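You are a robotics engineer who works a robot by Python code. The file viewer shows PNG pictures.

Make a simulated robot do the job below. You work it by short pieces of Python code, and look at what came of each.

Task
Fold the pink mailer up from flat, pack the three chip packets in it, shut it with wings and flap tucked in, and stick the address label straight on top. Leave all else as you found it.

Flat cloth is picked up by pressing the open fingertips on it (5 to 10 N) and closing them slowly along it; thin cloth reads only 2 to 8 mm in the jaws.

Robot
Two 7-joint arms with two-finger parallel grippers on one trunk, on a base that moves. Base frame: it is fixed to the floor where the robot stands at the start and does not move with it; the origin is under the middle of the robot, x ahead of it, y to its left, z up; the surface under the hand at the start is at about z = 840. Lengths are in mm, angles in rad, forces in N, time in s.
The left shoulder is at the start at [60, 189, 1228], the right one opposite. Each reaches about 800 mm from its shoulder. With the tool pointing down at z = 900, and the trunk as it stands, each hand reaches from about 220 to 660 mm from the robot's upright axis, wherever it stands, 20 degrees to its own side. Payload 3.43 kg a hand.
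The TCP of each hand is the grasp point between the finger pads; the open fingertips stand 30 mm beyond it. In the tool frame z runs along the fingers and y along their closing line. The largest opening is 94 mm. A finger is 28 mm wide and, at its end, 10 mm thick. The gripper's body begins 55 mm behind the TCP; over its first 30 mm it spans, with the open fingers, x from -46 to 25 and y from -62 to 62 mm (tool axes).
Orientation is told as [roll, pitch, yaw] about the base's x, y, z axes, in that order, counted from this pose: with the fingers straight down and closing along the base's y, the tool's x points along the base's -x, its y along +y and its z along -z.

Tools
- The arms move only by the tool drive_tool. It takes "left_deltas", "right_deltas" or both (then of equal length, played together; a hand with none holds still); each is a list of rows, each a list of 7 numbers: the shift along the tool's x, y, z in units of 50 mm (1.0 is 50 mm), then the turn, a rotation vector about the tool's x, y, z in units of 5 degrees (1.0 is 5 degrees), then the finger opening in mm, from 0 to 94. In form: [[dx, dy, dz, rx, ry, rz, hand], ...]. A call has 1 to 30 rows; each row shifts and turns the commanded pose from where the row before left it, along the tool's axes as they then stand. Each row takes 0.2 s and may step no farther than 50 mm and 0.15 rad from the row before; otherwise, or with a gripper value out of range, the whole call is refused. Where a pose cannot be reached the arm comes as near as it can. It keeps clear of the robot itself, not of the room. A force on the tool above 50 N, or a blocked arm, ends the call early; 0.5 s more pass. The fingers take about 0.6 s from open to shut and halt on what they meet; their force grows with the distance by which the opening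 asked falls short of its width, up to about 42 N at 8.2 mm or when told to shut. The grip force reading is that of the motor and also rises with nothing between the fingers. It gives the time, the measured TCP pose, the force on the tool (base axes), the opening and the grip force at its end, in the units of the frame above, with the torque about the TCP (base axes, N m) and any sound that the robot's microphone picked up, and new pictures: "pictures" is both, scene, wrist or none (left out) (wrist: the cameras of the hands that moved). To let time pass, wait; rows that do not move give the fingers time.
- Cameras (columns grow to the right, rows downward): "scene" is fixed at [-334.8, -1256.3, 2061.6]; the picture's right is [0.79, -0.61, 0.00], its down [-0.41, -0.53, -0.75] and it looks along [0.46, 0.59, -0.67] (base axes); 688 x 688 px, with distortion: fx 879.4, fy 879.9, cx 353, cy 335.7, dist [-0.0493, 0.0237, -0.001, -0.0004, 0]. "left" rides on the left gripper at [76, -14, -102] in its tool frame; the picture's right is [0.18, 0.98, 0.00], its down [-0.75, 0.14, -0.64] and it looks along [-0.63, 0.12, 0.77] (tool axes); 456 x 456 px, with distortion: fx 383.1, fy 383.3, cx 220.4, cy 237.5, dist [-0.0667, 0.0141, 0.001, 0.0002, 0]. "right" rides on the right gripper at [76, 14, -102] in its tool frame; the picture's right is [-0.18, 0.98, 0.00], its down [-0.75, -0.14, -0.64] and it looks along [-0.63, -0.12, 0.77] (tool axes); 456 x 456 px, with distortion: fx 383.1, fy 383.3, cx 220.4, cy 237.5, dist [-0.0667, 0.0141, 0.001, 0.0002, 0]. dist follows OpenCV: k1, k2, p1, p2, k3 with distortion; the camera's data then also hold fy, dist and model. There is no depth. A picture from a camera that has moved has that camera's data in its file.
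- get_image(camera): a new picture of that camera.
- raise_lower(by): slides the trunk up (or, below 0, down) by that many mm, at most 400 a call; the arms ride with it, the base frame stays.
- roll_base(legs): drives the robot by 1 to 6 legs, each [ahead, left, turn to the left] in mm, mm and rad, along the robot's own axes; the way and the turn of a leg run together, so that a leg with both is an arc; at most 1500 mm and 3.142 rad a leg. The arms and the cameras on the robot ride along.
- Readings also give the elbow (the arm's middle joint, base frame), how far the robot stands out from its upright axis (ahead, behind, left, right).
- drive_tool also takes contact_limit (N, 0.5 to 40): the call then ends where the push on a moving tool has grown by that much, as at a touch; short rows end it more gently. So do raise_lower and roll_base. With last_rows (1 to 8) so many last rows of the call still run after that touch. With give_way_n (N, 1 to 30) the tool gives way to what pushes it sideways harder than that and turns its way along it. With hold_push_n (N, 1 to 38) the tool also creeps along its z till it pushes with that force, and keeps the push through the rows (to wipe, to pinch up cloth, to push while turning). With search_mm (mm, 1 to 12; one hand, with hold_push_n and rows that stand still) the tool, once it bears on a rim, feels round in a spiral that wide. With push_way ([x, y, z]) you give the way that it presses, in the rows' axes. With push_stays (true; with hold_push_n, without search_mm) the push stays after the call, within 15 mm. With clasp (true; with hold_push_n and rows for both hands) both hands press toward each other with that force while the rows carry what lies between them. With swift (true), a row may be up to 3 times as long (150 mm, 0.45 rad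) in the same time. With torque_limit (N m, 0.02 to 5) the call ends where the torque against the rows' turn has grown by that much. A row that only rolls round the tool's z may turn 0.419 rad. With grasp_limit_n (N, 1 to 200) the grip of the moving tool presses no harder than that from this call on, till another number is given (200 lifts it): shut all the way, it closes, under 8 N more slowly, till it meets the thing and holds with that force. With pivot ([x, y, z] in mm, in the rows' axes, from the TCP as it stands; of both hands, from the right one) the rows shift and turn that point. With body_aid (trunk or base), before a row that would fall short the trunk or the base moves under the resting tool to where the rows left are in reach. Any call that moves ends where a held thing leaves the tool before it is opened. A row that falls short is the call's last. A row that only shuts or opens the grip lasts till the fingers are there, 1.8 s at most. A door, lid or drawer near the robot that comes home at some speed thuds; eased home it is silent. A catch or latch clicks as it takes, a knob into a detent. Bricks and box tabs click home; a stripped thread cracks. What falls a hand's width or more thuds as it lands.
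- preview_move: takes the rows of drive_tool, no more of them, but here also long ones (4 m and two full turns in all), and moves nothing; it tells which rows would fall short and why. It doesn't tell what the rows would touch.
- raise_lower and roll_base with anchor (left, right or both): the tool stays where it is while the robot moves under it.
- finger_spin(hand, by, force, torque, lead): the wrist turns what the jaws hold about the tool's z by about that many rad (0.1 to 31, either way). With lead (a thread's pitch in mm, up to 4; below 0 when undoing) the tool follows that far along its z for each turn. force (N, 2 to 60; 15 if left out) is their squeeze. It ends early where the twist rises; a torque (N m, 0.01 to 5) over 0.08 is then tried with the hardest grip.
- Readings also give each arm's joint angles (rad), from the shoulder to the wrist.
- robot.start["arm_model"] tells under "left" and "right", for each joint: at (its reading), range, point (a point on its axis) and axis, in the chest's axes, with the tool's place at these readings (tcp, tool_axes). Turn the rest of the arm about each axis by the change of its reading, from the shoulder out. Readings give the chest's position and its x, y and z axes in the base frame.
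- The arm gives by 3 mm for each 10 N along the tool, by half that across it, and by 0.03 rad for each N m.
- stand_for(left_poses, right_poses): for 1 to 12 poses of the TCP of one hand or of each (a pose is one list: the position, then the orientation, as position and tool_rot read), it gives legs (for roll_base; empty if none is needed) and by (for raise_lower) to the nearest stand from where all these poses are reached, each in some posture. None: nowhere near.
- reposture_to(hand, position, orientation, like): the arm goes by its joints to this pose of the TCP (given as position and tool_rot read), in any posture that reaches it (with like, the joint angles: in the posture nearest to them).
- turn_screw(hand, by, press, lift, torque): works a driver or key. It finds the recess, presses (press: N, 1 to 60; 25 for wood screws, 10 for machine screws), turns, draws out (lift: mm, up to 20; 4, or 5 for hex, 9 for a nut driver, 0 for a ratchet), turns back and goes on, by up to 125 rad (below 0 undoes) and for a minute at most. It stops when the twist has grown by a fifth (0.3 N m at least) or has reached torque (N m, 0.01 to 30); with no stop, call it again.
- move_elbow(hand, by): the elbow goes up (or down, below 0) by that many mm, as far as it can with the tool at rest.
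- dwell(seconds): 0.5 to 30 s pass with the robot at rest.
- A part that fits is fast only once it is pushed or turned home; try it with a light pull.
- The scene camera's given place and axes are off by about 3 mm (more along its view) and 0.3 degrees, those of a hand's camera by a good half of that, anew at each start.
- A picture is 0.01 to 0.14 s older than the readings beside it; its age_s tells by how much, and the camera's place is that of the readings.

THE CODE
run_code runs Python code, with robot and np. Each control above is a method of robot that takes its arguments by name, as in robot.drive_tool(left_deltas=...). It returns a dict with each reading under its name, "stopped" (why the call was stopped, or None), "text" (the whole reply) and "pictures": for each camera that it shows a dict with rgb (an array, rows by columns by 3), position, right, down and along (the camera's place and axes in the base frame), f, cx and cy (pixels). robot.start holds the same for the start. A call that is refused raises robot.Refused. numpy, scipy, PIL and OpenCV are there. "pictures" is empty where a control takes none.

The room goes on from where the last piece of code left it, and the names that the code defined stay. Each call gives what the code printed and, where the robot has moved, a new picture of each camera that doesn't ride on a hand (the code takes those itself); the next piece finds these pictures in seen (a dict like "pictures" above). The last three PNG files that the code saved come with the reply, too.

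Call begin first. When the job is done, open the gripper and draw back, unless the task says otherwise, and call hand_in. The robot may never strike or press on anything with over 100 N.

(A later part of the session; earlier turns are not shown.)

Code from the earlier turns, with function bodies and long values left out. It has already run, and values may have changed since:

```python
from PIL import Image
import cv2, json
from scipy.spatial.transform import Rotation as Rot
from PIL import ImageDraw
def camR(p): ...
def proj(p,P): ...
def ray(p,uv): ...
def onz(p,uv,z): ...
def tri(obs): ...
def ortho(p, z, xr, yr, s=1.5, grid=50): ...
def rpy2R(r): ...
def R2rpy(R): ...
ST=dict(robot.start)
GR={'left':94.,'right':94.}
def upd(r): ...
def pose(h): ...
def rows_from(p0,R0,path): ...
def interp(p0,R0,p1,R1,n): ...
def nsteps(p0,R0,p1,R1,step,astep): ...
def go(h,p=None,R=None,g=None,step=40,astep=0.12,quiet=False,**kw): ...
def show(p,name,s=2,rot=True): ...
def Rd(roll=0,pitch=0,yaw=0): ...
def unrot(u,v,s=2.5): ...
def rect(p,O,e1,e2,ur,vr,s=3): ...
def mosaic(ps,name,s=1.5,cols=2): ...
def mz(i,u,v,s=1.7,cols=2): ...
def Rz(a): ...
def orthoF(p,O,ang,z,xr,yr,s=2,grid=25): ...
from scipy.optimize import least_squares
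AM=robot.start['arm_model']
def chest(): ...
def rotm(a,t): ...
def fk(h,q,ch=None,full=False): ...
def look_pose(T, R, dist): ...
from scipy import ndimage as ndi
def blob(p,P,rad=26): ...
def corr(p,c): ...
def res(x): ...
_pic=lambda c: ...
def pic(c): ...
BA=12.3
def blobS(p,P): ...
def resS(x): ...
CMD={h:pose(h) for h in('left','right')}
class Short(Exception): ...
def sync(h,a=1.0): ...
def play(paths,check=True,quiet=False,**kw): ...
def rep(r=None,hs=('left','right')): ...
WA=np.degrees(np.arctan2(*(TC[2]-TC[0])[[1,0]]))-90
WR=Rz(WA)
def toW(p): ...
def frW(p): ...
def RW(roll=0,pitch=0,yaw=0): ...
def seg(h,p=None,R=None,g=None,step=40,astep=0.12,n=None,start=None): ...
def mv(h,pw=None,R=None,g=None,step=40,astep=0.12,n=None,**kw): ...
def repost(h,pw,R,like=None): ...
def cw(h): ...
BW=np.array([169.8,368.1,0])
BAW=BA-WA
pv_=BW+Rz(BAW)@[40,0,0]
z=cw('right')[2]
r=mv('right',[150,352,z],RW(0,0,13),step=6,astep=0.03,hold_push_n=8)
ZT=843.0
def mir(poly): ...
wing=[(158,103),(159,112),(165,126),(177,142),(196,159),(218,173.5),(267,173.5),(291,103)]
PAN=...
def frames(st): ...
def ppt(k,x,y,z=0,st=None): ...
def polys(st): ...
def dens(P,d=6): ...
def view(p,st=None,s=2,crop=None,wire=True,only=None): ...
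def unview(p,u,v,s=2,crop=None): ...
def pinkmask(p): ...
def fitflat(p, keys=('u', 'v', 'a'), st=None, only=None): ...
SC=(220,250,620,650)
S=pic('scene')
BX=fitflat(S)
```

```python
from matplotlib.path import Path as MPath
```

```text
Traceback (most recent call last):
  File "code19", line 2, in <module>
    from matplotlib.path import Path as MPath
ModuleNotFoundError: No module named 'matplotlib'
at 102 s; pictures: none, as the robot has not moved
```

```python
def gboxes(h,g):
    s=-1 if h=='left' else 1; a=g/2
    B={'tip+':((-14,a,0),(14,a+10,30)),'tip-':((-14,-a-10,0),(14,-a,30)),
       'fin+':((-15,a,-55),(15,a+14,0)),'fin-':((-15,-a-14,-55),(15,-a,0)),
       'rail':((-30,-max(50,a+15),-75),(26,max(50,a+15),-55)),'box':((-46,-19,-102),(-25,19,-57)),
       'body':((-30,-53,-117),(30,53,-75)),'wrist':((-38,-38,-245),(38,38,-117)),
       'cam':((62,14*s-20,-132),(104,14*s+20,-88)),'mount':((30,min(0,14*s)-8,-150),(85,max(0,14*s)+8,-112))}
    return {k:(np.array(v[0],float),np.array(v[1],float)) for k,v in B.items()}
def boxpts(lo,hi,d):
    ax=[np.linspace(lo[i],hi[i],max(2,int(np.ceil((hi[i]-lo[i])/d))+1)) for i in range(3)]
    G=np.stack(np.meshgrid(*ax,indexing='ij'),-1).reshape(-1,3)
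    return G[((np.abs(G-lo)<1e-6)|(np.abs(G-hi)<1e-6)).any(1)]
_gp={}
def gpts(h,g):
    k=(h,round(g))
    if k not in _gp: _gp[k]=np.vstack([boxpts(lo,hi,8) for lo,hi in gboxes(h,g).values()])
    return _gp[k]
def gdist(h,p,R,g,P):
    q=(P-p)@R; best=(1e9,None)
    for k,(lo,hi) in gboxes(h,g).items():
        d=np.abs(q-(lo+hi)/2)-(hi-lo)/2
        sd=np.linalg.norm(np.maximum(d,0),axis=1)+np.minimum(d.max(1),0)
        if sd.min()<best[0]: best=(sd.min(),k)
    return best
PPTS={}
for k,v in PAN.items():
    P=np.array(v[3],np.float32); G=np.stack(np.meshgrid(np.arange(P[:,0].min(),P[:,0].max(),4),np.arange(P[:,1].min(),P[:,1].max(),4)),-1).reshape(-1,2)
    ins=np.array([cv2.pointPolygonTest(P,(float(a),float(b)),False)>=0 for a,b in G])
    Q=np.vstack([G[ins],dens(P.astype(float),2)]); PPTS[k]=np.c_[Q,np.zeros(len(Q))]
def envd(Pw):
    d=np.c_[-Pw[:,0],-Pw[:,1]+2,Pw[:,2]-841,780-Pw[:,2]]
    tab=np.linalg.norm(np.maximum(d,0),axis=1)+np.minimum(d.max(1),0)
    wall=np.minimum((540+0.29*Pw[:,1]-Pw[:,0])*0.96,1075-Pw[:,1])
    return tab.min(),wall.min()
def clear(h,wp,st=None,other=None,skip=(),thr=12):
    p,R,g=wp; out={}; Fr=frames(st or BX)
    for k in PAN:
        if k in skip: continue
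        d,part=gdist(h,p,R,g,frW(PPTS[k]@Fr[k][0].T+Fr[k][1]))
        if d<thr: out[k]=(round(float(d),1),part)
    t,w=envd(toW(gpts(h,g)@R.T+p))
    if t<thr: out['table']=round(float(t),1)
    if w<40: out['wall']=round(float(w),1)
    if other is not None:
        o='left' if h=='right' else 'right'
        d,part=gdist(h,p,R,g,gpts(o,other[2])@other[1].T+other[0])
        if d<thr+15: out['other']=(round(float(d),1),part)
    return out
def cur(h): return (*CMD[h],GR[h])
def clear_path(h,path,st=None,other=None,skip=(),thr=12):
    worst={}
    for i,wp in enumerate(path):
        s=st[i] if isinstance(st,list) else st; o=other[min(i,len(other)-1)] if isinstance(other,list) else other
        for k,v in clear(h,wp,s,o,skip,thr).items():
            d=v[0] if isinstance(v,tuple) else v
            if k not in worst or d<worst[k][0]: worst[k]=(d,i,v[1] if isinstance(v,tuple) else '')
    return worst
def ik(h,p,R,q0,ch=None,it=60):
    m=AM[h]; q=np.array(q0,float); mid=(m['lo']+m['hi'])/2; rng=(m['hi']-m['lo'])/2
    for i in range(it):
        pp,RR,pts,ax=fk(h,q,ch,True)
        e=np.r_[(p-pp)/300,Rot.from_matrix(R@RR.T).as_rotvec()]
        J=np.vstack([np.cross(ax,pp-pts).T/300,ax.T])
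        Jp=J.T@np.linalg.inv(J@J.T+1e-4*np.eye(6))
        gq=-0.15*((q-mid)/rng)**3
        dq=Jp@e+(np.eye(7)-Jp@J)@gq*(i<it-6)
        dq*=min(1,0.3/(np.abs(dq).max()+1e-9)); q=np.clip(q+dq,m['lo'],m['hi'])
        if i>8 and np.abs(dq).max()<2e-3: break
    pp,RR=fk(h,q,ch)
    return q,np.linalg.norm(p-pp)+300*Rot.from_matrix(R@RR.T).magnitude()
def stance(u,v,head=0,z=1228): return (frW([u,v,z]),WR@Rz(head))
def iksols(h,p,R,ch=None):
    out=[]
    for q5,q6 in((0,.5),(0,-.7),(1.5,-.8),(-1.5,-.8),(1.5,.6),(-1.5,.6),(2.5,-1),(-2.5,-1)):
        for q7 in(-2,0,2):
            q,e=ik(h,p,R,[0,.8,.2,1.6,q5,q6,q7],ch,40)
            if e<2 and not any(np.abs(q-o)[4:].max()<0.5 for o in out): out.append(q)
    return out
def ikpath(h,path,q0,ch=None):
    Q=[];E=[];q=q0
    for wp in path:
        q,e=ik(h,wp[0],wp[1],q,ch,20); Q.append(q);E.append(e)
    return np.array(Q),np.array(E)
def survey(h,path,ch=None):
    res=[]
    for q0 in iksols(h,path[0][0],path[0][1],ch):
        Q,E=ikpath(h,path,q0,ch); m=AM[h]
        mg=np.minimum(Q-m['lo'],m['hi']-Q).min(0)
        print('  start',Q[0],'end',Q[-1],'err %.1f'%E.max(),'min|q6| %.2f'%np.abs(Q[:,5]).min(),'margin %.2f (j%d)'%(mg.min(),mg.argmin()+1)); res.append(Q[0])
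    if not res: print('  no solution')
    return res
def hinge(k,st=None):
    # hinge point, axis, direction of the panel at angle 0, inward normal at angle 0 (W frame)
    par,hp,ax,poly=PAN[k]; R,t=frames(st or BX)[par]; ax=np.array(ax,float)
    d0=np.cross([0,0,1],ax)*1.0
    if np.cross(ax,d0)[2]<0: d0=-d0
    return R@np.array([*hp,0.])+t,R@ax,R@d0,R[:,2]
def push_pose(h,k,th,R,along,rt,L,g=0,st=None,gap=0,side=1,parts=('tip+','tip-','fin+','fin-')):
    # place the fingers against the outer (side=1) or inner (side=-1) face of panel k at angle th
    hp,ax,d0,n0=hinge(k,st); t=np.radians(th); d=d0*np.cos(t)+n0*np.sin(t); no=side*(d0*np.sin(t)-n0*np.cos(t))
    Rw=WR.T@R; B=gboxes(h,g); P=np.vstack([boxpts(*B[b],3) for b in parts])
    yc=0 if len(parts)==4 else (g/2+5)*(1 if '+' in parts[0] else -1)
    ref=np.array([0,yc,30.]); P=(P-ref)@Rw.T
    m=(P@d+rt)<=L; off=-(P[m]@no).min()+gap+(1.5 if side>0 else 0)
    tip=hp+ax*along+d*rt+no*off
    return (frW(tip-Rw@ref),R,g)
def RB(roll=0,pitch=0,yaw=0): return WR@Rz(BX['a'])@Rd(roll,pitch,yaw)
def bp(x,y,z=0): return np.array([BX['u'],BX['v'],ZT])+Rz(BX['a'])@np.array([x,y,z],float)
print(hinge('F'))
Rf=RB(0,-58,0)
pathF=[push_pose('right','F',t,Rf,92,70,80) for t in range(-8,125,6)]
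hold=(frW(bp(20,85,30)),RB(0,0,-90),0)
print(clear_path('right',pathF,[dict(BX,F=max(t,0)) for t in range(-8,125,6)],hold))
for s in (stance(-460,336,1),stance(-460,336,1,1300),stance(-420,336,1,1300)):
    print('stance'); survey('right',pathF,s); survey('left',[hold],s)
```

```text
(array([ 81.59, 325.63, 843.  ]), array([-0.43,  0.9 ,  0.  ]), array([-0.9 , -0.43,  0.  ]), array([0., 0., 1.]))
{'F': (0.2, 15, 'tip-'), 'eFL': (7.6, 3, 'tip+'), 'table': (6.0, 0, ''), 'other': (11.6, 22, 'tip-')}
stance
  start [-0.61  1.11  0.9   1.35  0.17 -1.22  0.04] end [-0.56  0.89  0.71  1.42  0.14 -0.88 -0.02] err 0.0 min|q6| 0.88 margin 0.71 (j3)
  start [-0.17  1.42  0.05  0.84 -0.    0.83 -0.97] end [-0.17  1.42  0.05  0.84 -0.    0.83 -0.97] err 0.0 min|q6| 0.83 margin 0.13 (j6)
stance
  start [-0.61  1.41  0.81  1.1   0.17 -1.19  0.04] end [-0.56  1.12  0.74  1.17  0.14 -0.9  -0.02] err 0.0 min|q6| 0.90 margin 0.72 (j3)
  start [-0.17  1.74 -0.06  0.58 -0.    0.88 -0.97] end [-0.17  1.74 -0.06  0.58 -0.    0.88 -0.97] err 0.0 min|q6| 0.88 margin 0.08 (j6)
stance
  start [-0.72  1.39  0.88  1.14  0.26 -1.27  0.08] end [-0.63  1.07  0.8   1.26  0.2  -1.   -0.  ] err 0.0 min|q6| 1.00 margin 0.67 (j3)
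  start [-0.18  1.48  0.12  0.92 -0.    0.63 -0.96] end [-0.18  1.48  0.12  0.92 -0.    0.63 -0.96] err 0.0 min|q6| 0.63 margin 0.33 (j6)
at 102 s; pictures: none, as the robot has not moved
```

```python
def roll(legs,**kw):
    r=upd(robot.roll_base(legs=legs,**kw)); sync('left'); sync('right')
    x,y,a=ST['robot x, y, heading']; print('robot W',toW([x,y,0])[:2],'head',round(np.degrees(a)-WA,1),r['stopped']); return r
def trunk(by,**kw):
    r=upd(robot.raise_lower(by=by,**kw)); sync('left'); sync('right'); print('chest z',ST['chest position'][2],r['stopped']); return r
def hold(h,pw,R,g=0,f=12,above=25):
    pw=np.array(pw,float); tz=(WR.T@R)[:,2]
    low=(np.vstack([boxpts(*gboxes(h,g)[b],30) for b in('tip+','tip-')])@(WR.T@R).T)[:,2].min()
    tcp=np.array([*(pw-30*tz)[:2],pw[2]-low])
    mv(h,tcp+[0,0,above],R,g,quiet=True)
    mv(h,tcp+[0,0,6],quiet=True,step=20)
    r=mv(h,tcp-[0,0,6],step=2,contact_limit=3,quiet=True)
    if not r['stopped']: print('NO TOUCH')
    return mv(h,n=5,hold_push_n=f,push_stays=True,push_way=[float(a) for a in R.T@[0,0,-1]])
mv('right',cw('right')+[0,0,30],quiet=True)
mv('right',[100,200,1000],RW(0,0,0),g=0)
roll([[-110,0,0]])
pre=toW(pathF[0][0])+[-50,-25,0]
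repost('right',pre+[0,0,80],Rf,[-0.7,1.1,0.9,1.35,0.2,-1.2,0.05])
mv('right',pre)
S=pic('scene'); BX=fitflat(S)
mv('left',bp(20,85,130),RB(0,0,-90),g=0)
hold('left',bp(20,85,0),RB(0,0,-90))
def look(cams=('left','right'),name='a.png',wire=True,st=None,only=None):
    global P
    P={c:pic(c) for c in cams+('scene',)}
    ims=[view(P['scene'],st,2.28,SC,wire,only)]+[view(P[c],st,2,None,wire,only) for c in cams]
    ims[0].save(name)
    if cams:
        M=Image.new('RGB',(912*len(cams),912))
        for i,im in enumerate(ims[1:]): M.paste(im,(912*i,0))
        M.save('w_'+name)
look()
```

```text
r W [ 99.1 201.2 999.5] rpyW [-0.1  0.4  0.4] F [0.7 0.2 0.3] w 0.0 q [-0.12  0.81 -0.2   2.21  0.    0.33  0.13]
robot W [-427.76  337.09] head 1.2 None
Traceback (most recent call last):
  File "code21", line 20, in <module>
    repost('right',pre+[0,0,80],Rf,[-0.7,1.1,0.9,1.35,0.2,-1.2,0.05])
    ~~~~~~^^^^^^^^^^^^^^^^^^^^^^^^^^^^^^^^^^^^^^^^^^^^^^^^^^^^^^^^^^^
  File "code16", line 14, in repost
    r=upd(robot.reposture_to(hand=h,position=[float(a) for a in frW(pw)],orientation=[float(a) for a in R2rpy(R)],**kw)); sync(h); rep(r,(h,)); return r
          ~~~~~~~~~~~~~~~~~~^^^^^^^^^^^^^^^^^^^^^^^^^^^^^^^^^^^^^^^^^^^^^^^^^^^^^^^^^^^^^^^^^^^^^^^^^^^^^^^^^^^^^^^^^^^
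Refused: it found no way there; nothing moved
at 106 s; pictures: scene
```

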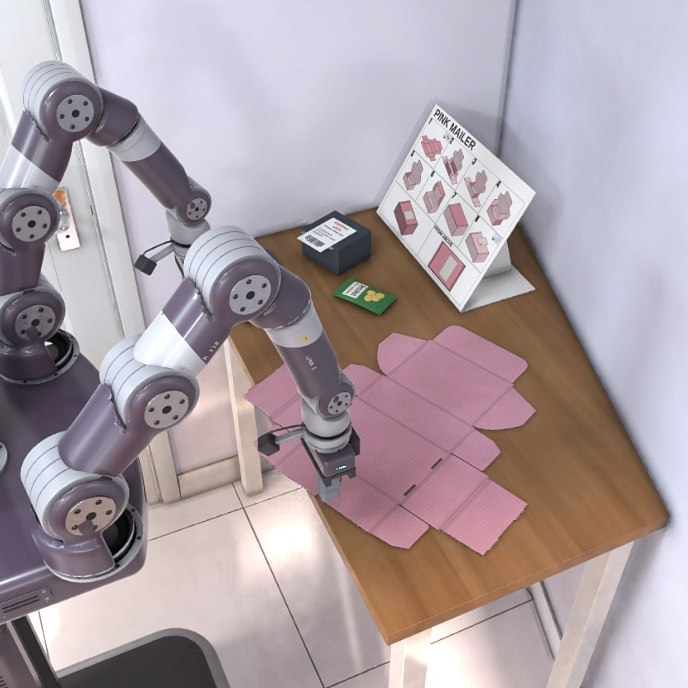

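```python
def prev(paths):
    pv=robot.preview_move(**{h+'_deltas':rows_from(*CMD[h],v[:30]) for h,v in paths.items()}); print(pv['text'])
def look(cams=('left','right'),name='a.png',wire=True,st=None,only=None):
    global P
    P={c:pic(c) for c in cams+('scene',)}
    ims=[view(P['scene'],st,2.28,SC,wire,only)]+[view(P[c],st,2,None,wire,only) for c in cams]
    ims[0].save(name)
    if cams:
        M=Image.new('RGB',(912*len(cams),912))
        for i,im in enumerate(ims[1:]): M.paste(im,(912*i,0))
        M.save('w_'+name)
print(pre,toW(pathF[0][0]))
repost('right',[20,330,950],Rf,[-0.55,0.9,0.7,1.4,0.15,-0.9,0.0])
prev({'right':[(frW([-70,355,950]),Rf,0),(frW([-70,355,835]),Rf,0)]+pathF})
```

```text
[-89.95 344.87 821.77] [-39.95 369.87 821.77]
r W [ 19.9 329.8 949.1] rpyW [ -0.1 -58.   25.5] F [-0.1  0.3 -0.3] w 0.0 q [-0.43  0.58  0.92  1.77  0.   -1.15  0.  ]
right hand would fall short: row 1, 2 (row 1: the arm would meet the robot's body; short by 3.0 mm and 0.0 rad; another posture of the arm reaches the last pose; with body_aid the robot looks for a place from which the rows are in reach)
at 109 s; pictures: scene
```

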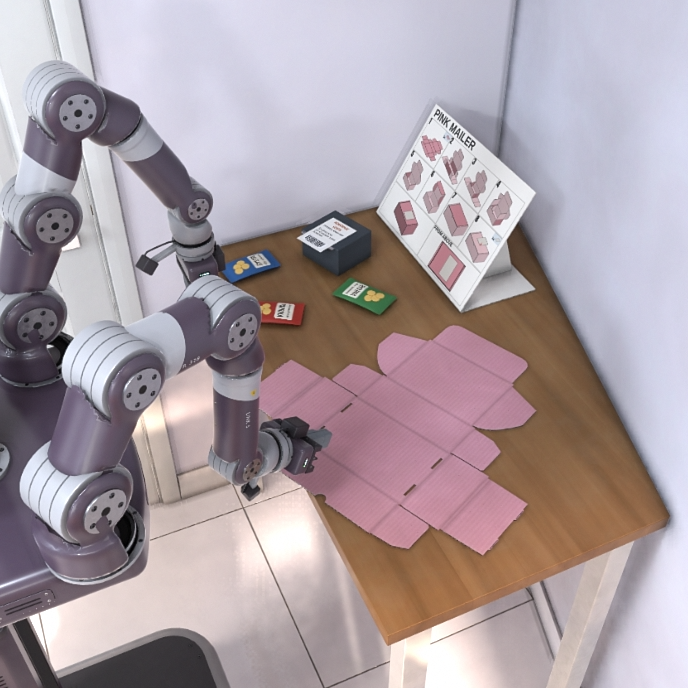

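```python
roll([[-50,0,0]])
prev({'right':[(frW([-78,352,950]),Rf,0),(frW([-78,352,822]),Rf,0)]+pathF})
mv('right',[-78,352,950]); mv('right',[-78,352,822])
S=pic('scene'); BX=fitflat(S)
mv('left',bp(20,85,130),RB(0,0,-90),g=0)
hold('left',bp(20,85,0),RB(0,0,-90))
look()
```

```text
robot W [-473.44  337.12] head 0.8 None
every row is in reach
r W [-76.7 351.9 950.8] rpyW [ -0.1 -58.   25.5] F [-0.5  1.5 -0.3] w 0.0 q [-0.61  0.55  0.98  1.84  0.17 -1.23  0.04]
r W [-79.4 351.1 822.3] rpyW [ -0.2 -58.1  25.5] F [-1.   0.7 -0.3] w 0.0 q [-0.61  1.04  1.    1.39  0.17 -1.31  0.06]
fit {'u': 148.6, 'v': 357.4, 'a': 25.4} median px 0.48 724
l W [130.3 443.6 976.6] rpyW [  0.1  -0.1 -63.9] F [ 0.3 -0.1  0.4] w 0.0 q [-0.17  1.33 -0.28  1.12 -0.    0.96 -0.96]
  > left hand out of reach, approached as far as the arm can: row 10 (row 10: joint 6 at its end (1 is at the shoulder); short by 4.0 mm and 0.017 rad)
Traceback (most recent call last):
  File "code23", line 6, in <module>
    mv('left',bp(20,85,130),RB(0,0,-90),g=0)
    ~~^^^^^^^^^^^^^^^^^^^^^^^^^^^^^^^^^^^^^^
  File "code16", line 10, in mv
    return play({h:seg(h,None if pw is None else frW(pw),R,g,step,astep,n)},**kw)
  File "code15", line 44, in play
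    if 'out of reach' in r['text']: raise Short('fell short')
                                    ^^^^^^^^^^^^^^^^^^^^^^^^^
Short: fell short
at 115 s; pictures: scene
```

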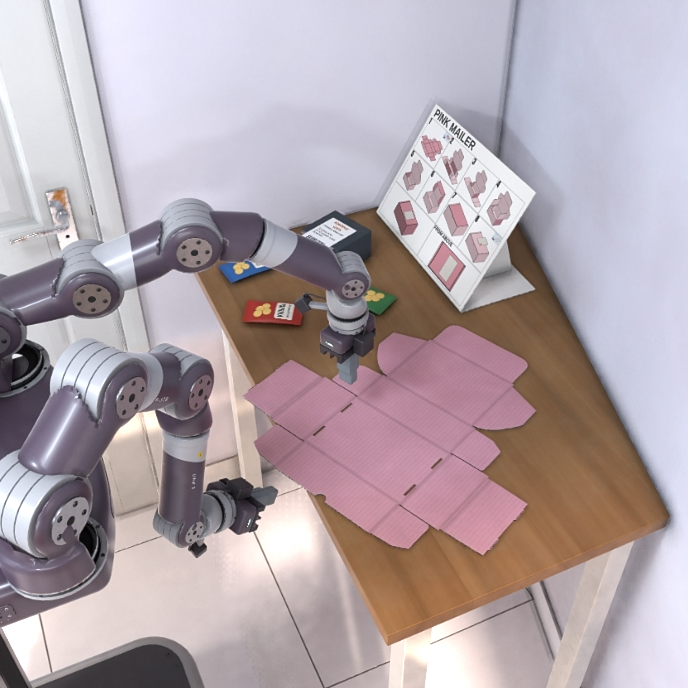

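```python
def lean(R,du=0,dv=0): # tip leans toward +u by du deg and toward +v by dv deg (W frame)
    return WR@Rot.from_rotvec(np.radians([dv,-du,0])).as_matrix()@WR.T@R
Rh=lean(RB(0,0,-90),8,-3)
hold('left',bp(30,85,0),Rh)
look()
```

```text
l W [132.8 450.1 873.8] rpyW [  6.1  -6.  -64.8] F [-2.7  1.  13.1] w 0.0 q [-0.14  1.45 -0.18  1.14  0.06  0.58 -1.04]
at 119 s; pictures: scene, a.png, w_a.png
```

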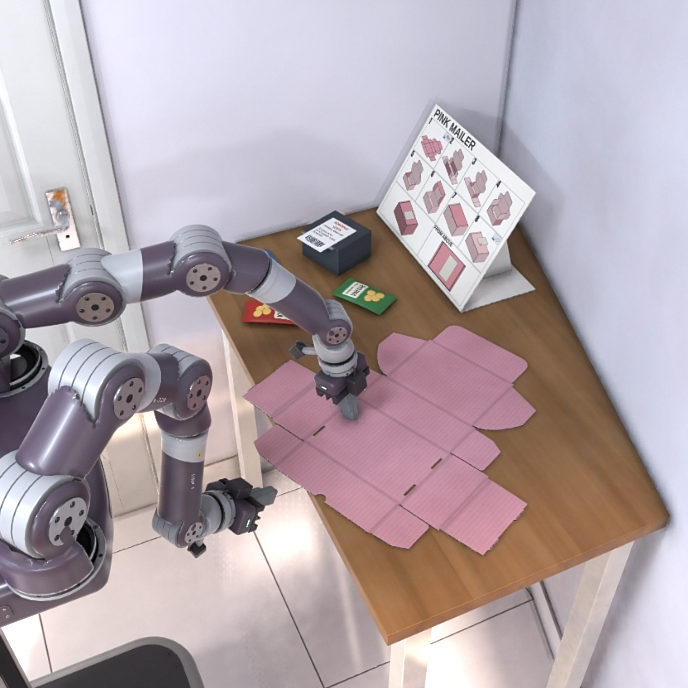

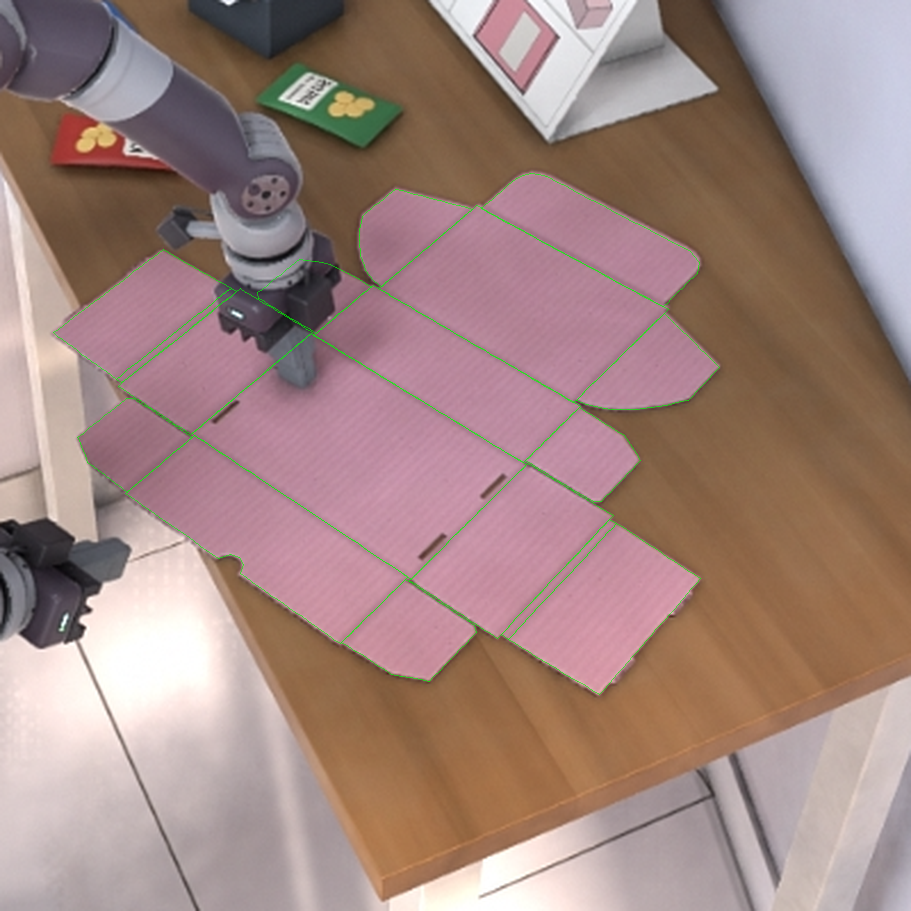

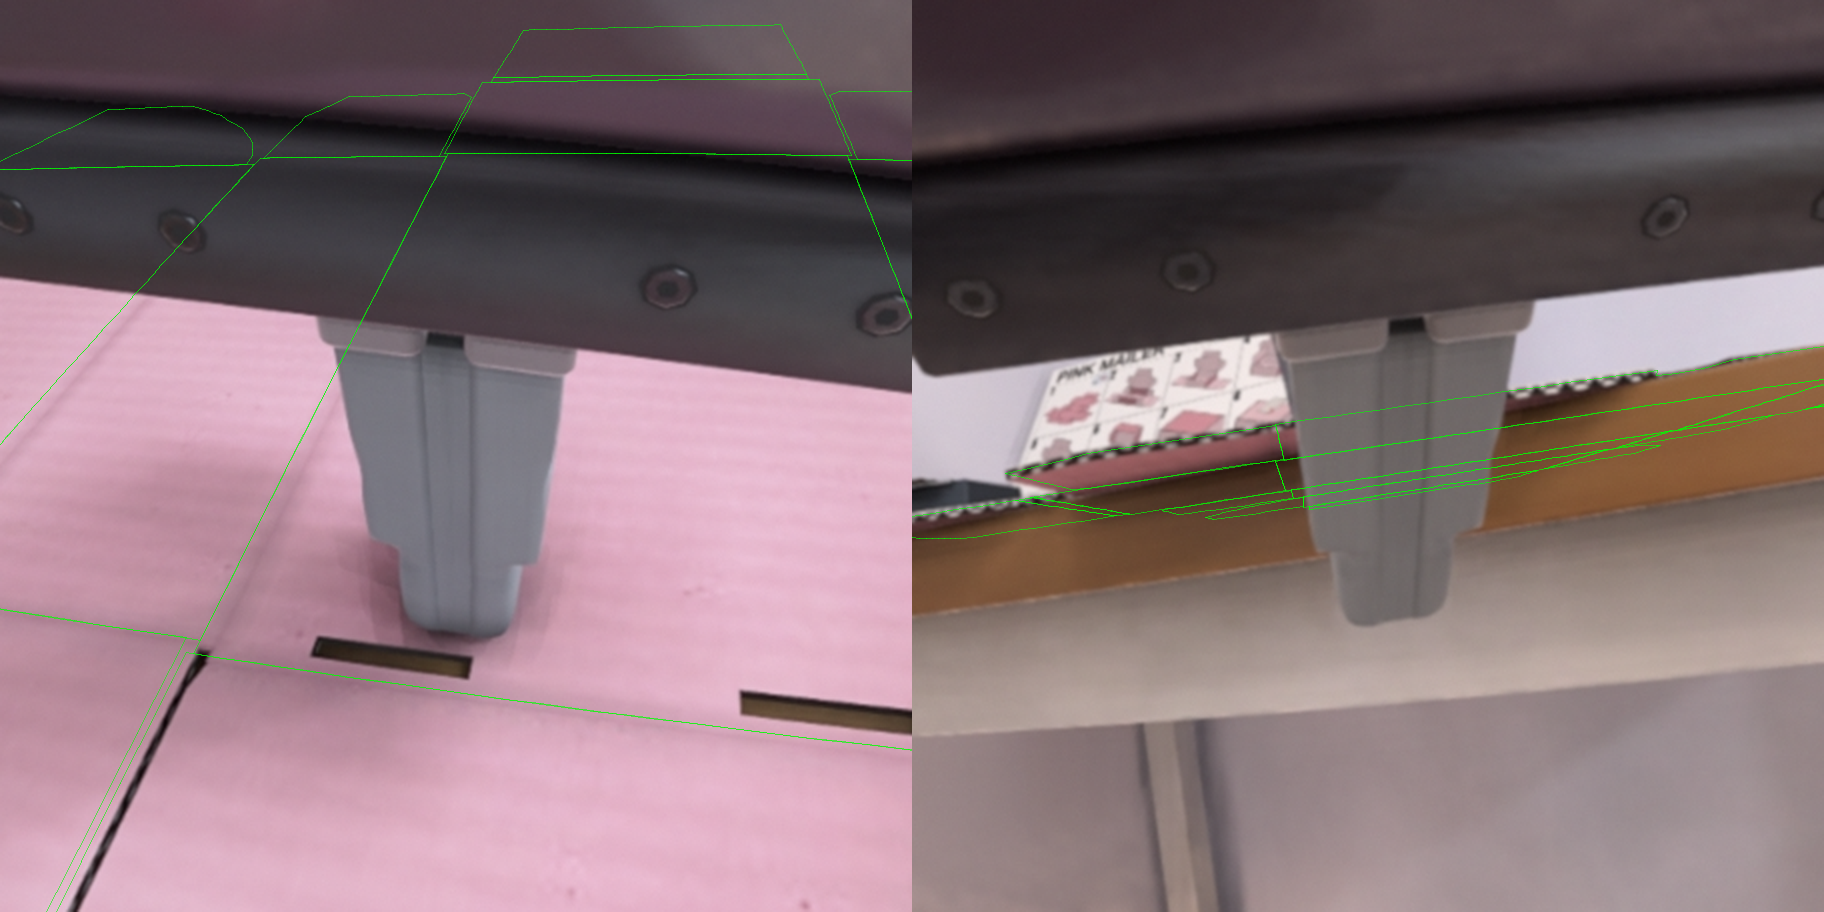

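```python
def fF(ts): return [push_pose('right','F',t,Rf,92,70,80) for t in ts]
p0=fF([-10])[0]
play({'right':seg('right',p0[0],p0[1],step=10)},contact_limit=5)
r=play({'right':fF(list(range(-6,46,4))+[45,45,45])})
BX['F']=45
look()
```

```text
r W [-41.4 369.4 819.8] rpyW [ -0.1 -58.2  25.4] F [ 0.1 -0.1 -0.2] w 0.0 q [-0.58  1.08  0.92  1.31  0.15 -1.18  0.03]
r W [-35.8 370.3 897.7] rpyW [ -0.2 -57.7  25.4] F [-2.1 -2.  -2.8] w 0.0 q [-0.58  0.78  0.94  1.55  0.14 -1.13  0.02]
at 125 s; pictures: scene, a.png, w_a.png
```

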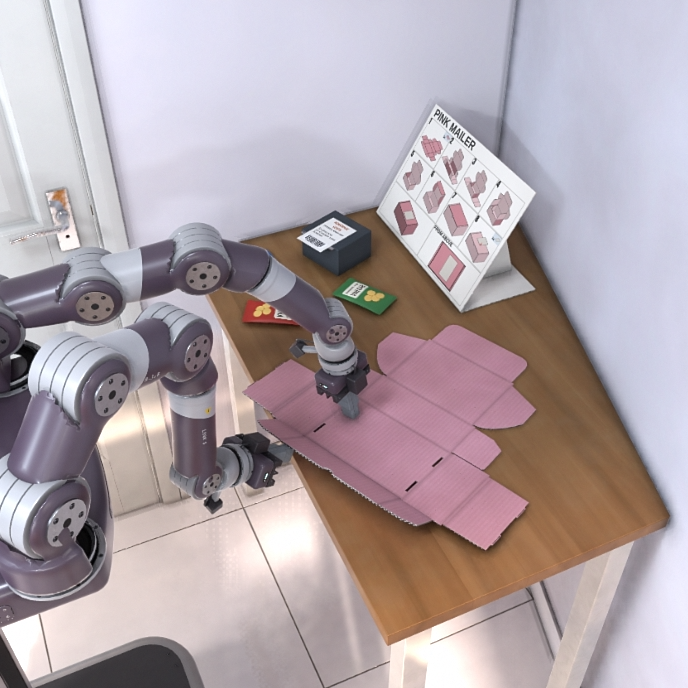

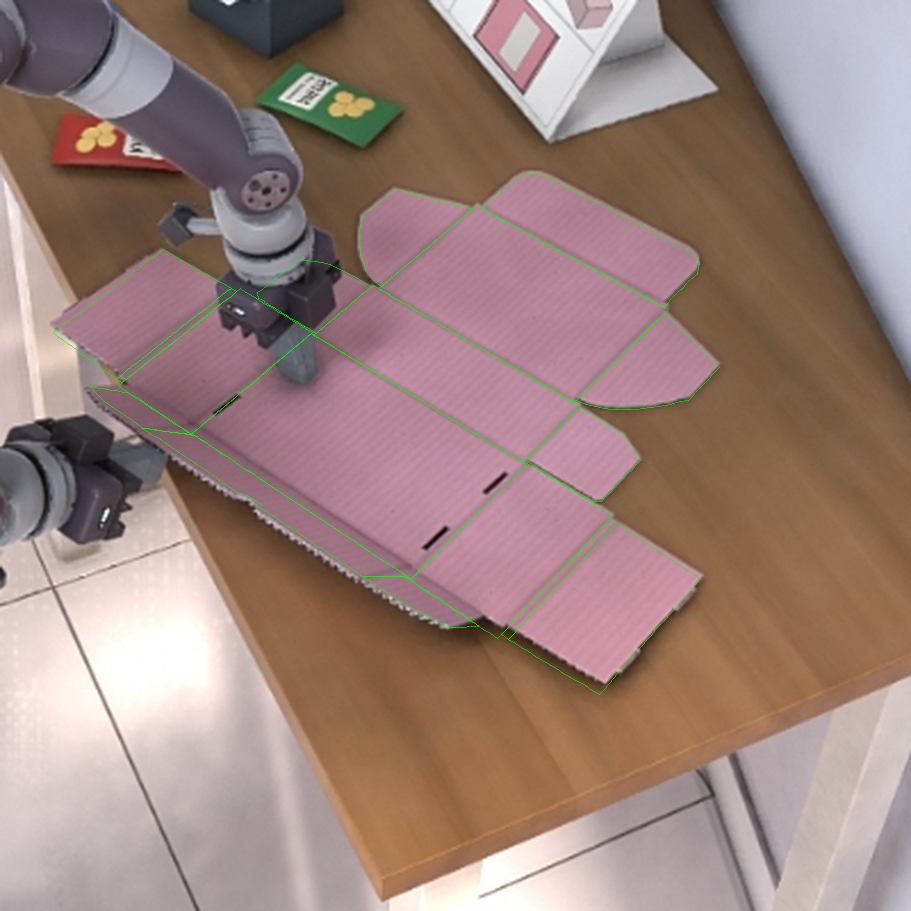

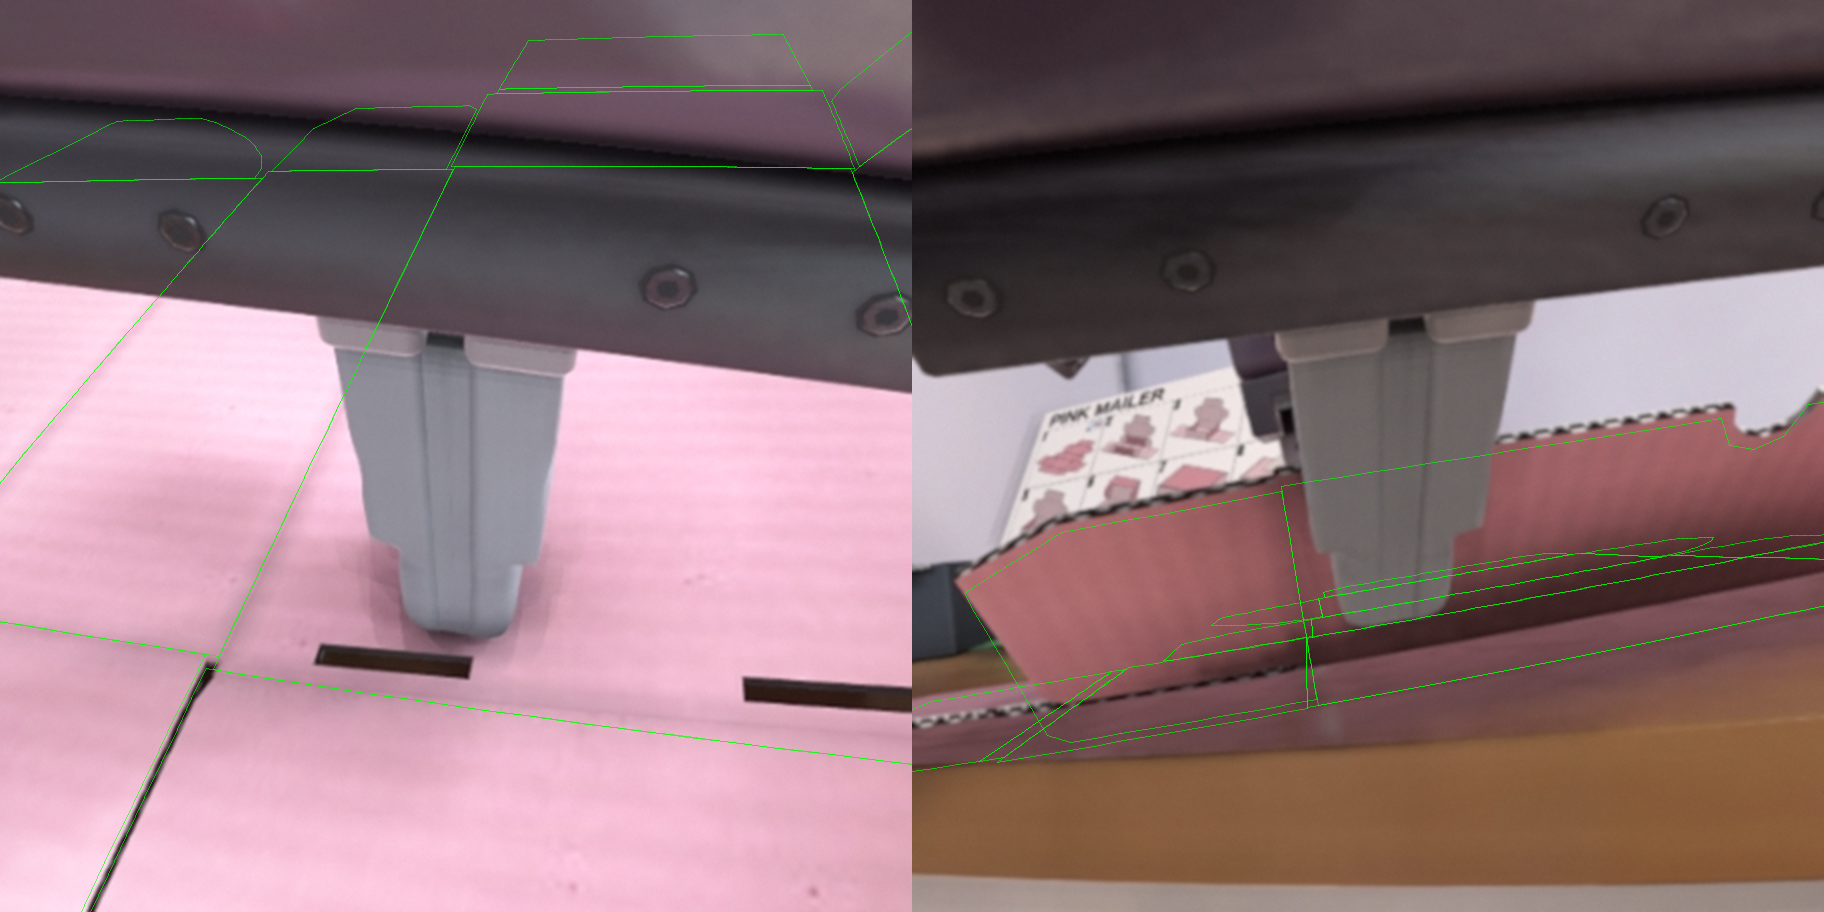

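```python
rep(None,('left',))
r=play({'right':fF(list(range(49,96,4))+[95,95,95,95])}); rep(None,('left',))
BX['F']=95; look(name='a.png',cams=('right',))
r=play({'right':fF(list(range(91,30,-5))+[30])})
mv('right',cw('right')+Rz(BX['a'])@[-25,0,0])
BX['F']=60; look(name='b.png',cams=('right',))
```

```text
l W [133.4 449.2 878.6] rpyW [  6.3  -6.1 -64.8] F [ 0.  0. 13.] w 0.0 q [-0.14  1.44 -0.18  1.15  0.06  0.58 -1.04]
r W [ 19.2 397.5 928.7] rpyW [  0.1 -58.1  25.5] F [-2.  -1.6  2.3] w 0.0 q [-0.55  0.75  0.82  1.49  0.13 -0.94 -0.01]
l W [134.3 449.5 873.1] rpyW [  6.3  -6.2 -64.7] F [-0.1  0.3 11.3] w 0.0 q [-0.14  1.45 -0.18  1.14  0.06  0.58 -1.04]
r W [-49.3 364.1 881.5] rpyW [  0.1 -58.4  25.4] F [-12.9  -5.4   8.8] w 0.0 q [-0.59  0.83  0.97  1.52  0.15 -1.19  0.03]
r W [-65.5 356.7 879.7] rpyW [ -0.1 -58.   25.3] F [-0.3 -0.1  0.3] w 0.0 q [-0.6   0.81  1.01  1.56  0.15 -1.25  0.04]
at 132 s; pictures: scene, w_a.png, b.png, w_b.png
```

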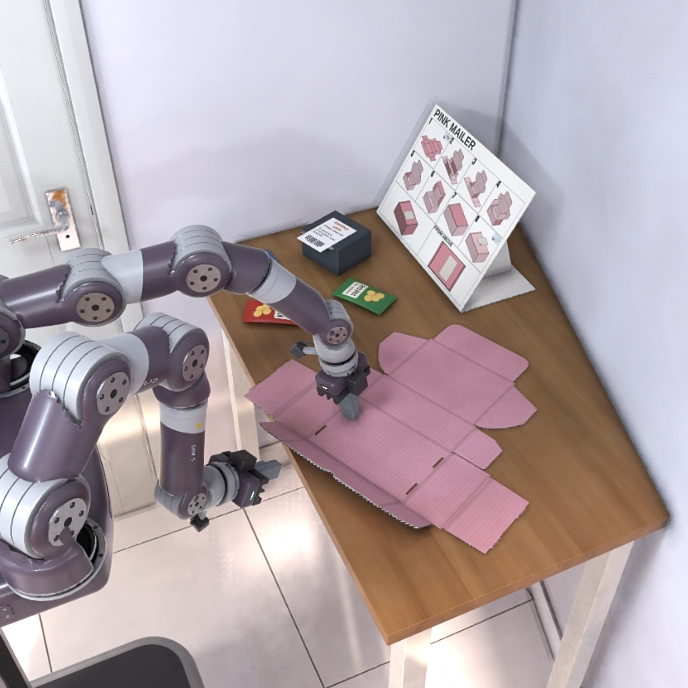

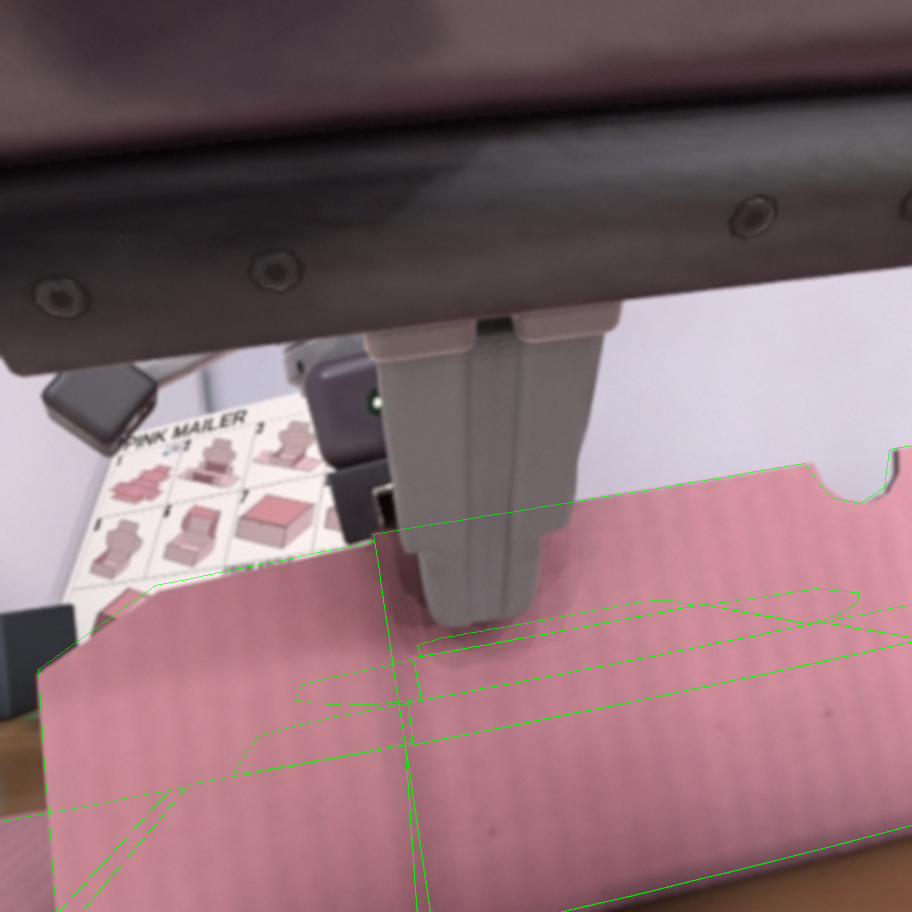

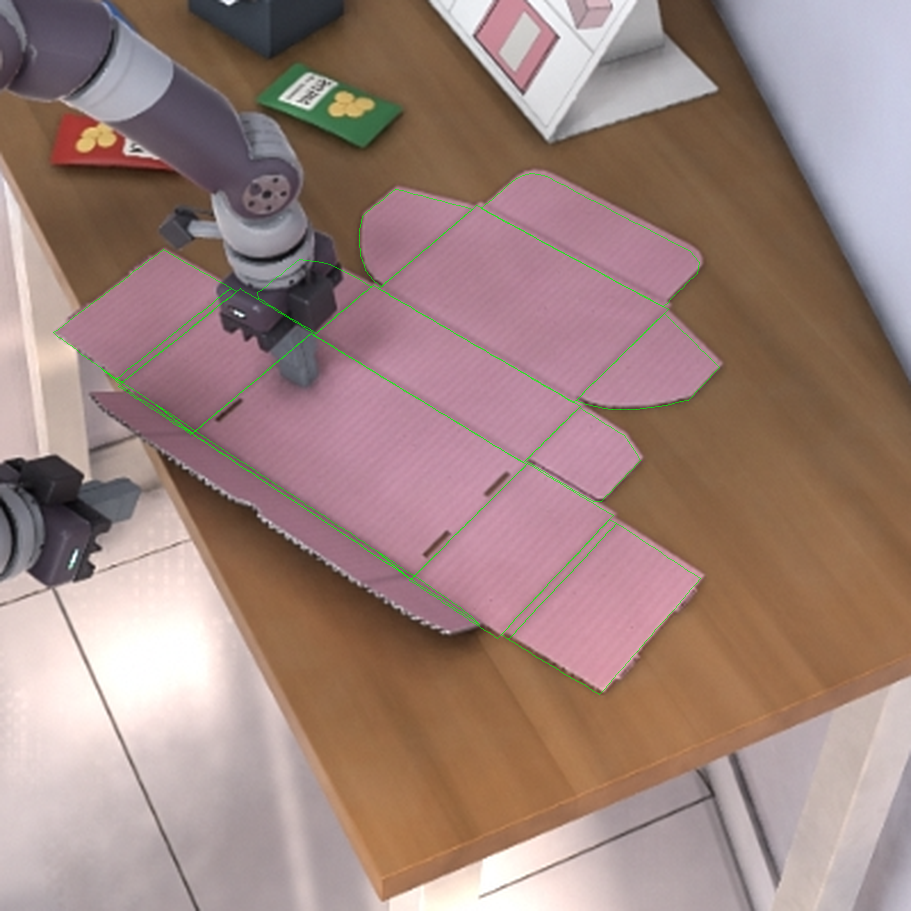

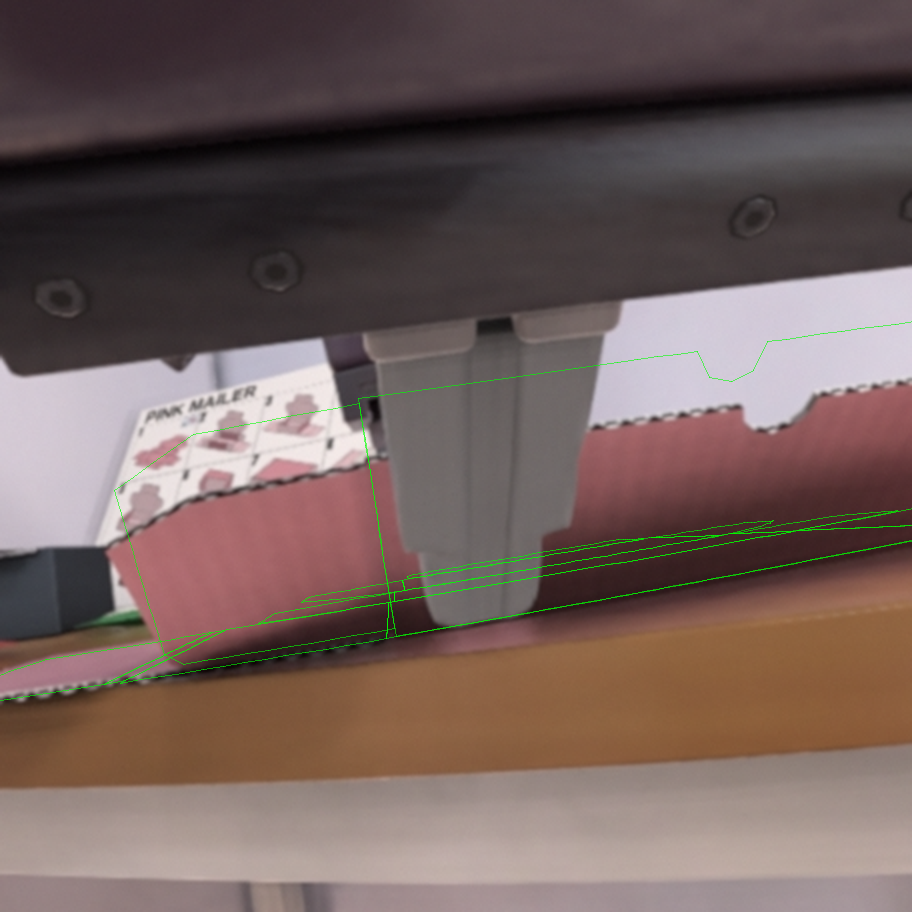

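```python
def push_pose(h,k,th,R,along,rt,L,ref=(0,0,30),g=0,st=None,gap=0,side=1,parts=('tip+','tip-','fin+','fin-')):
    hp,ax,d0,n0=hinge(k,st); t=np.radians(th); d=d0*np.cos(t)+n0*np.sin(t); no=side*(d0*np.sin(t)-n0*np.cos(t))
    Rw=WR.T@R; B=gboxes(h,g); P=np.vstack([boxpts(*B[b],3) for b in parts])
    ref=np.array(ref,float); P=(P-ref)@Rw.T
    m=(P@d+rt)<=L; off=-(P[m]@no).min()+gap+(1.5 if side>0 else 0)
    tip=hp+ax*along+d*rt+no*off
    return (frW(tip-Rw@ref),R,g)
def fitpts(obs,keys,st=None,quiet=False):
    # obs: (picture, uv, panel, x, y)
    st=dict(st or BX)
    def f(x):
        s=dict(st); s.update(zip(keys,x))
        return np.ravel([proj(p,frW(ppt(k,a,b,-0.7,s)))-uv for p,uv,k,a,b in obs])
    o=least_squares(f,[st.get(k,0.) for k in keys]); st.update(zip(keys,map(float,o.x)))
    if not quiet: print({k:round(st[k],1) for k in keys},'res',o.fun.round(1))
    return st
BX['F']=40; BX=fitflat(P['scene'],only=('lid','flap','wL','wR','eBR','oR','iR','iL','oL'))
BX=fitpts([(P['right'],unview(P['right'],742,405),'F',-154.5,11),(P['right'],unview(P['right'],108,548),'eFL',-138,179.5)],['F'])
def fF(ts,gap=0): return [push_pose('right','F',t,Rf,60,62,80,(-14,0,30),gap=gap) for t in ts]
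p0=fF([32])[0]; play({'right':seg('right',p0[0],p0[1],step=10)},quiet=True)
for a,b in((35,65),(65,95)):
    r=play({'right':fF(list(range(a,b+1,5))+[b]*5)})
r=play({'right':fF(list(range(90,30,-5))+[35,35,35])})
look(cams=('right',))
```

```text
fit {'u': 152.6, 'v': 359.7, 'a': 25.2} median px 0.57 641
{'F': 38.8} res [ 3.  -0.8  4.2 -0.4]
r W [  3.6 356.7 901.8] rpyW [  0.  -58.   25.4] F [-0.9 -0.3 -0.1] w 0.0 q [-0.46  0.79  0.9   1.5   0.03 -1.05  0.  ]
r W [ 32.7 369.9 909.1] rpyW [  0.  -57.8  25.4] F [-3.  -1.8 -0.6] w 0.0 q [-0.46  0.81  0.84  1.44  0.03 -0.95 -0.  ]
r W [-15.7 346.9 881.3] rpyW [  0.1 -58.2  25.4] F [0.1 0.2 0.3] w 0.0 q [-0.46  0.83  0.95  1.49  0.04 -1.14  0.01]
at 141 s; pictures: scene, a.png, w_a.png
```

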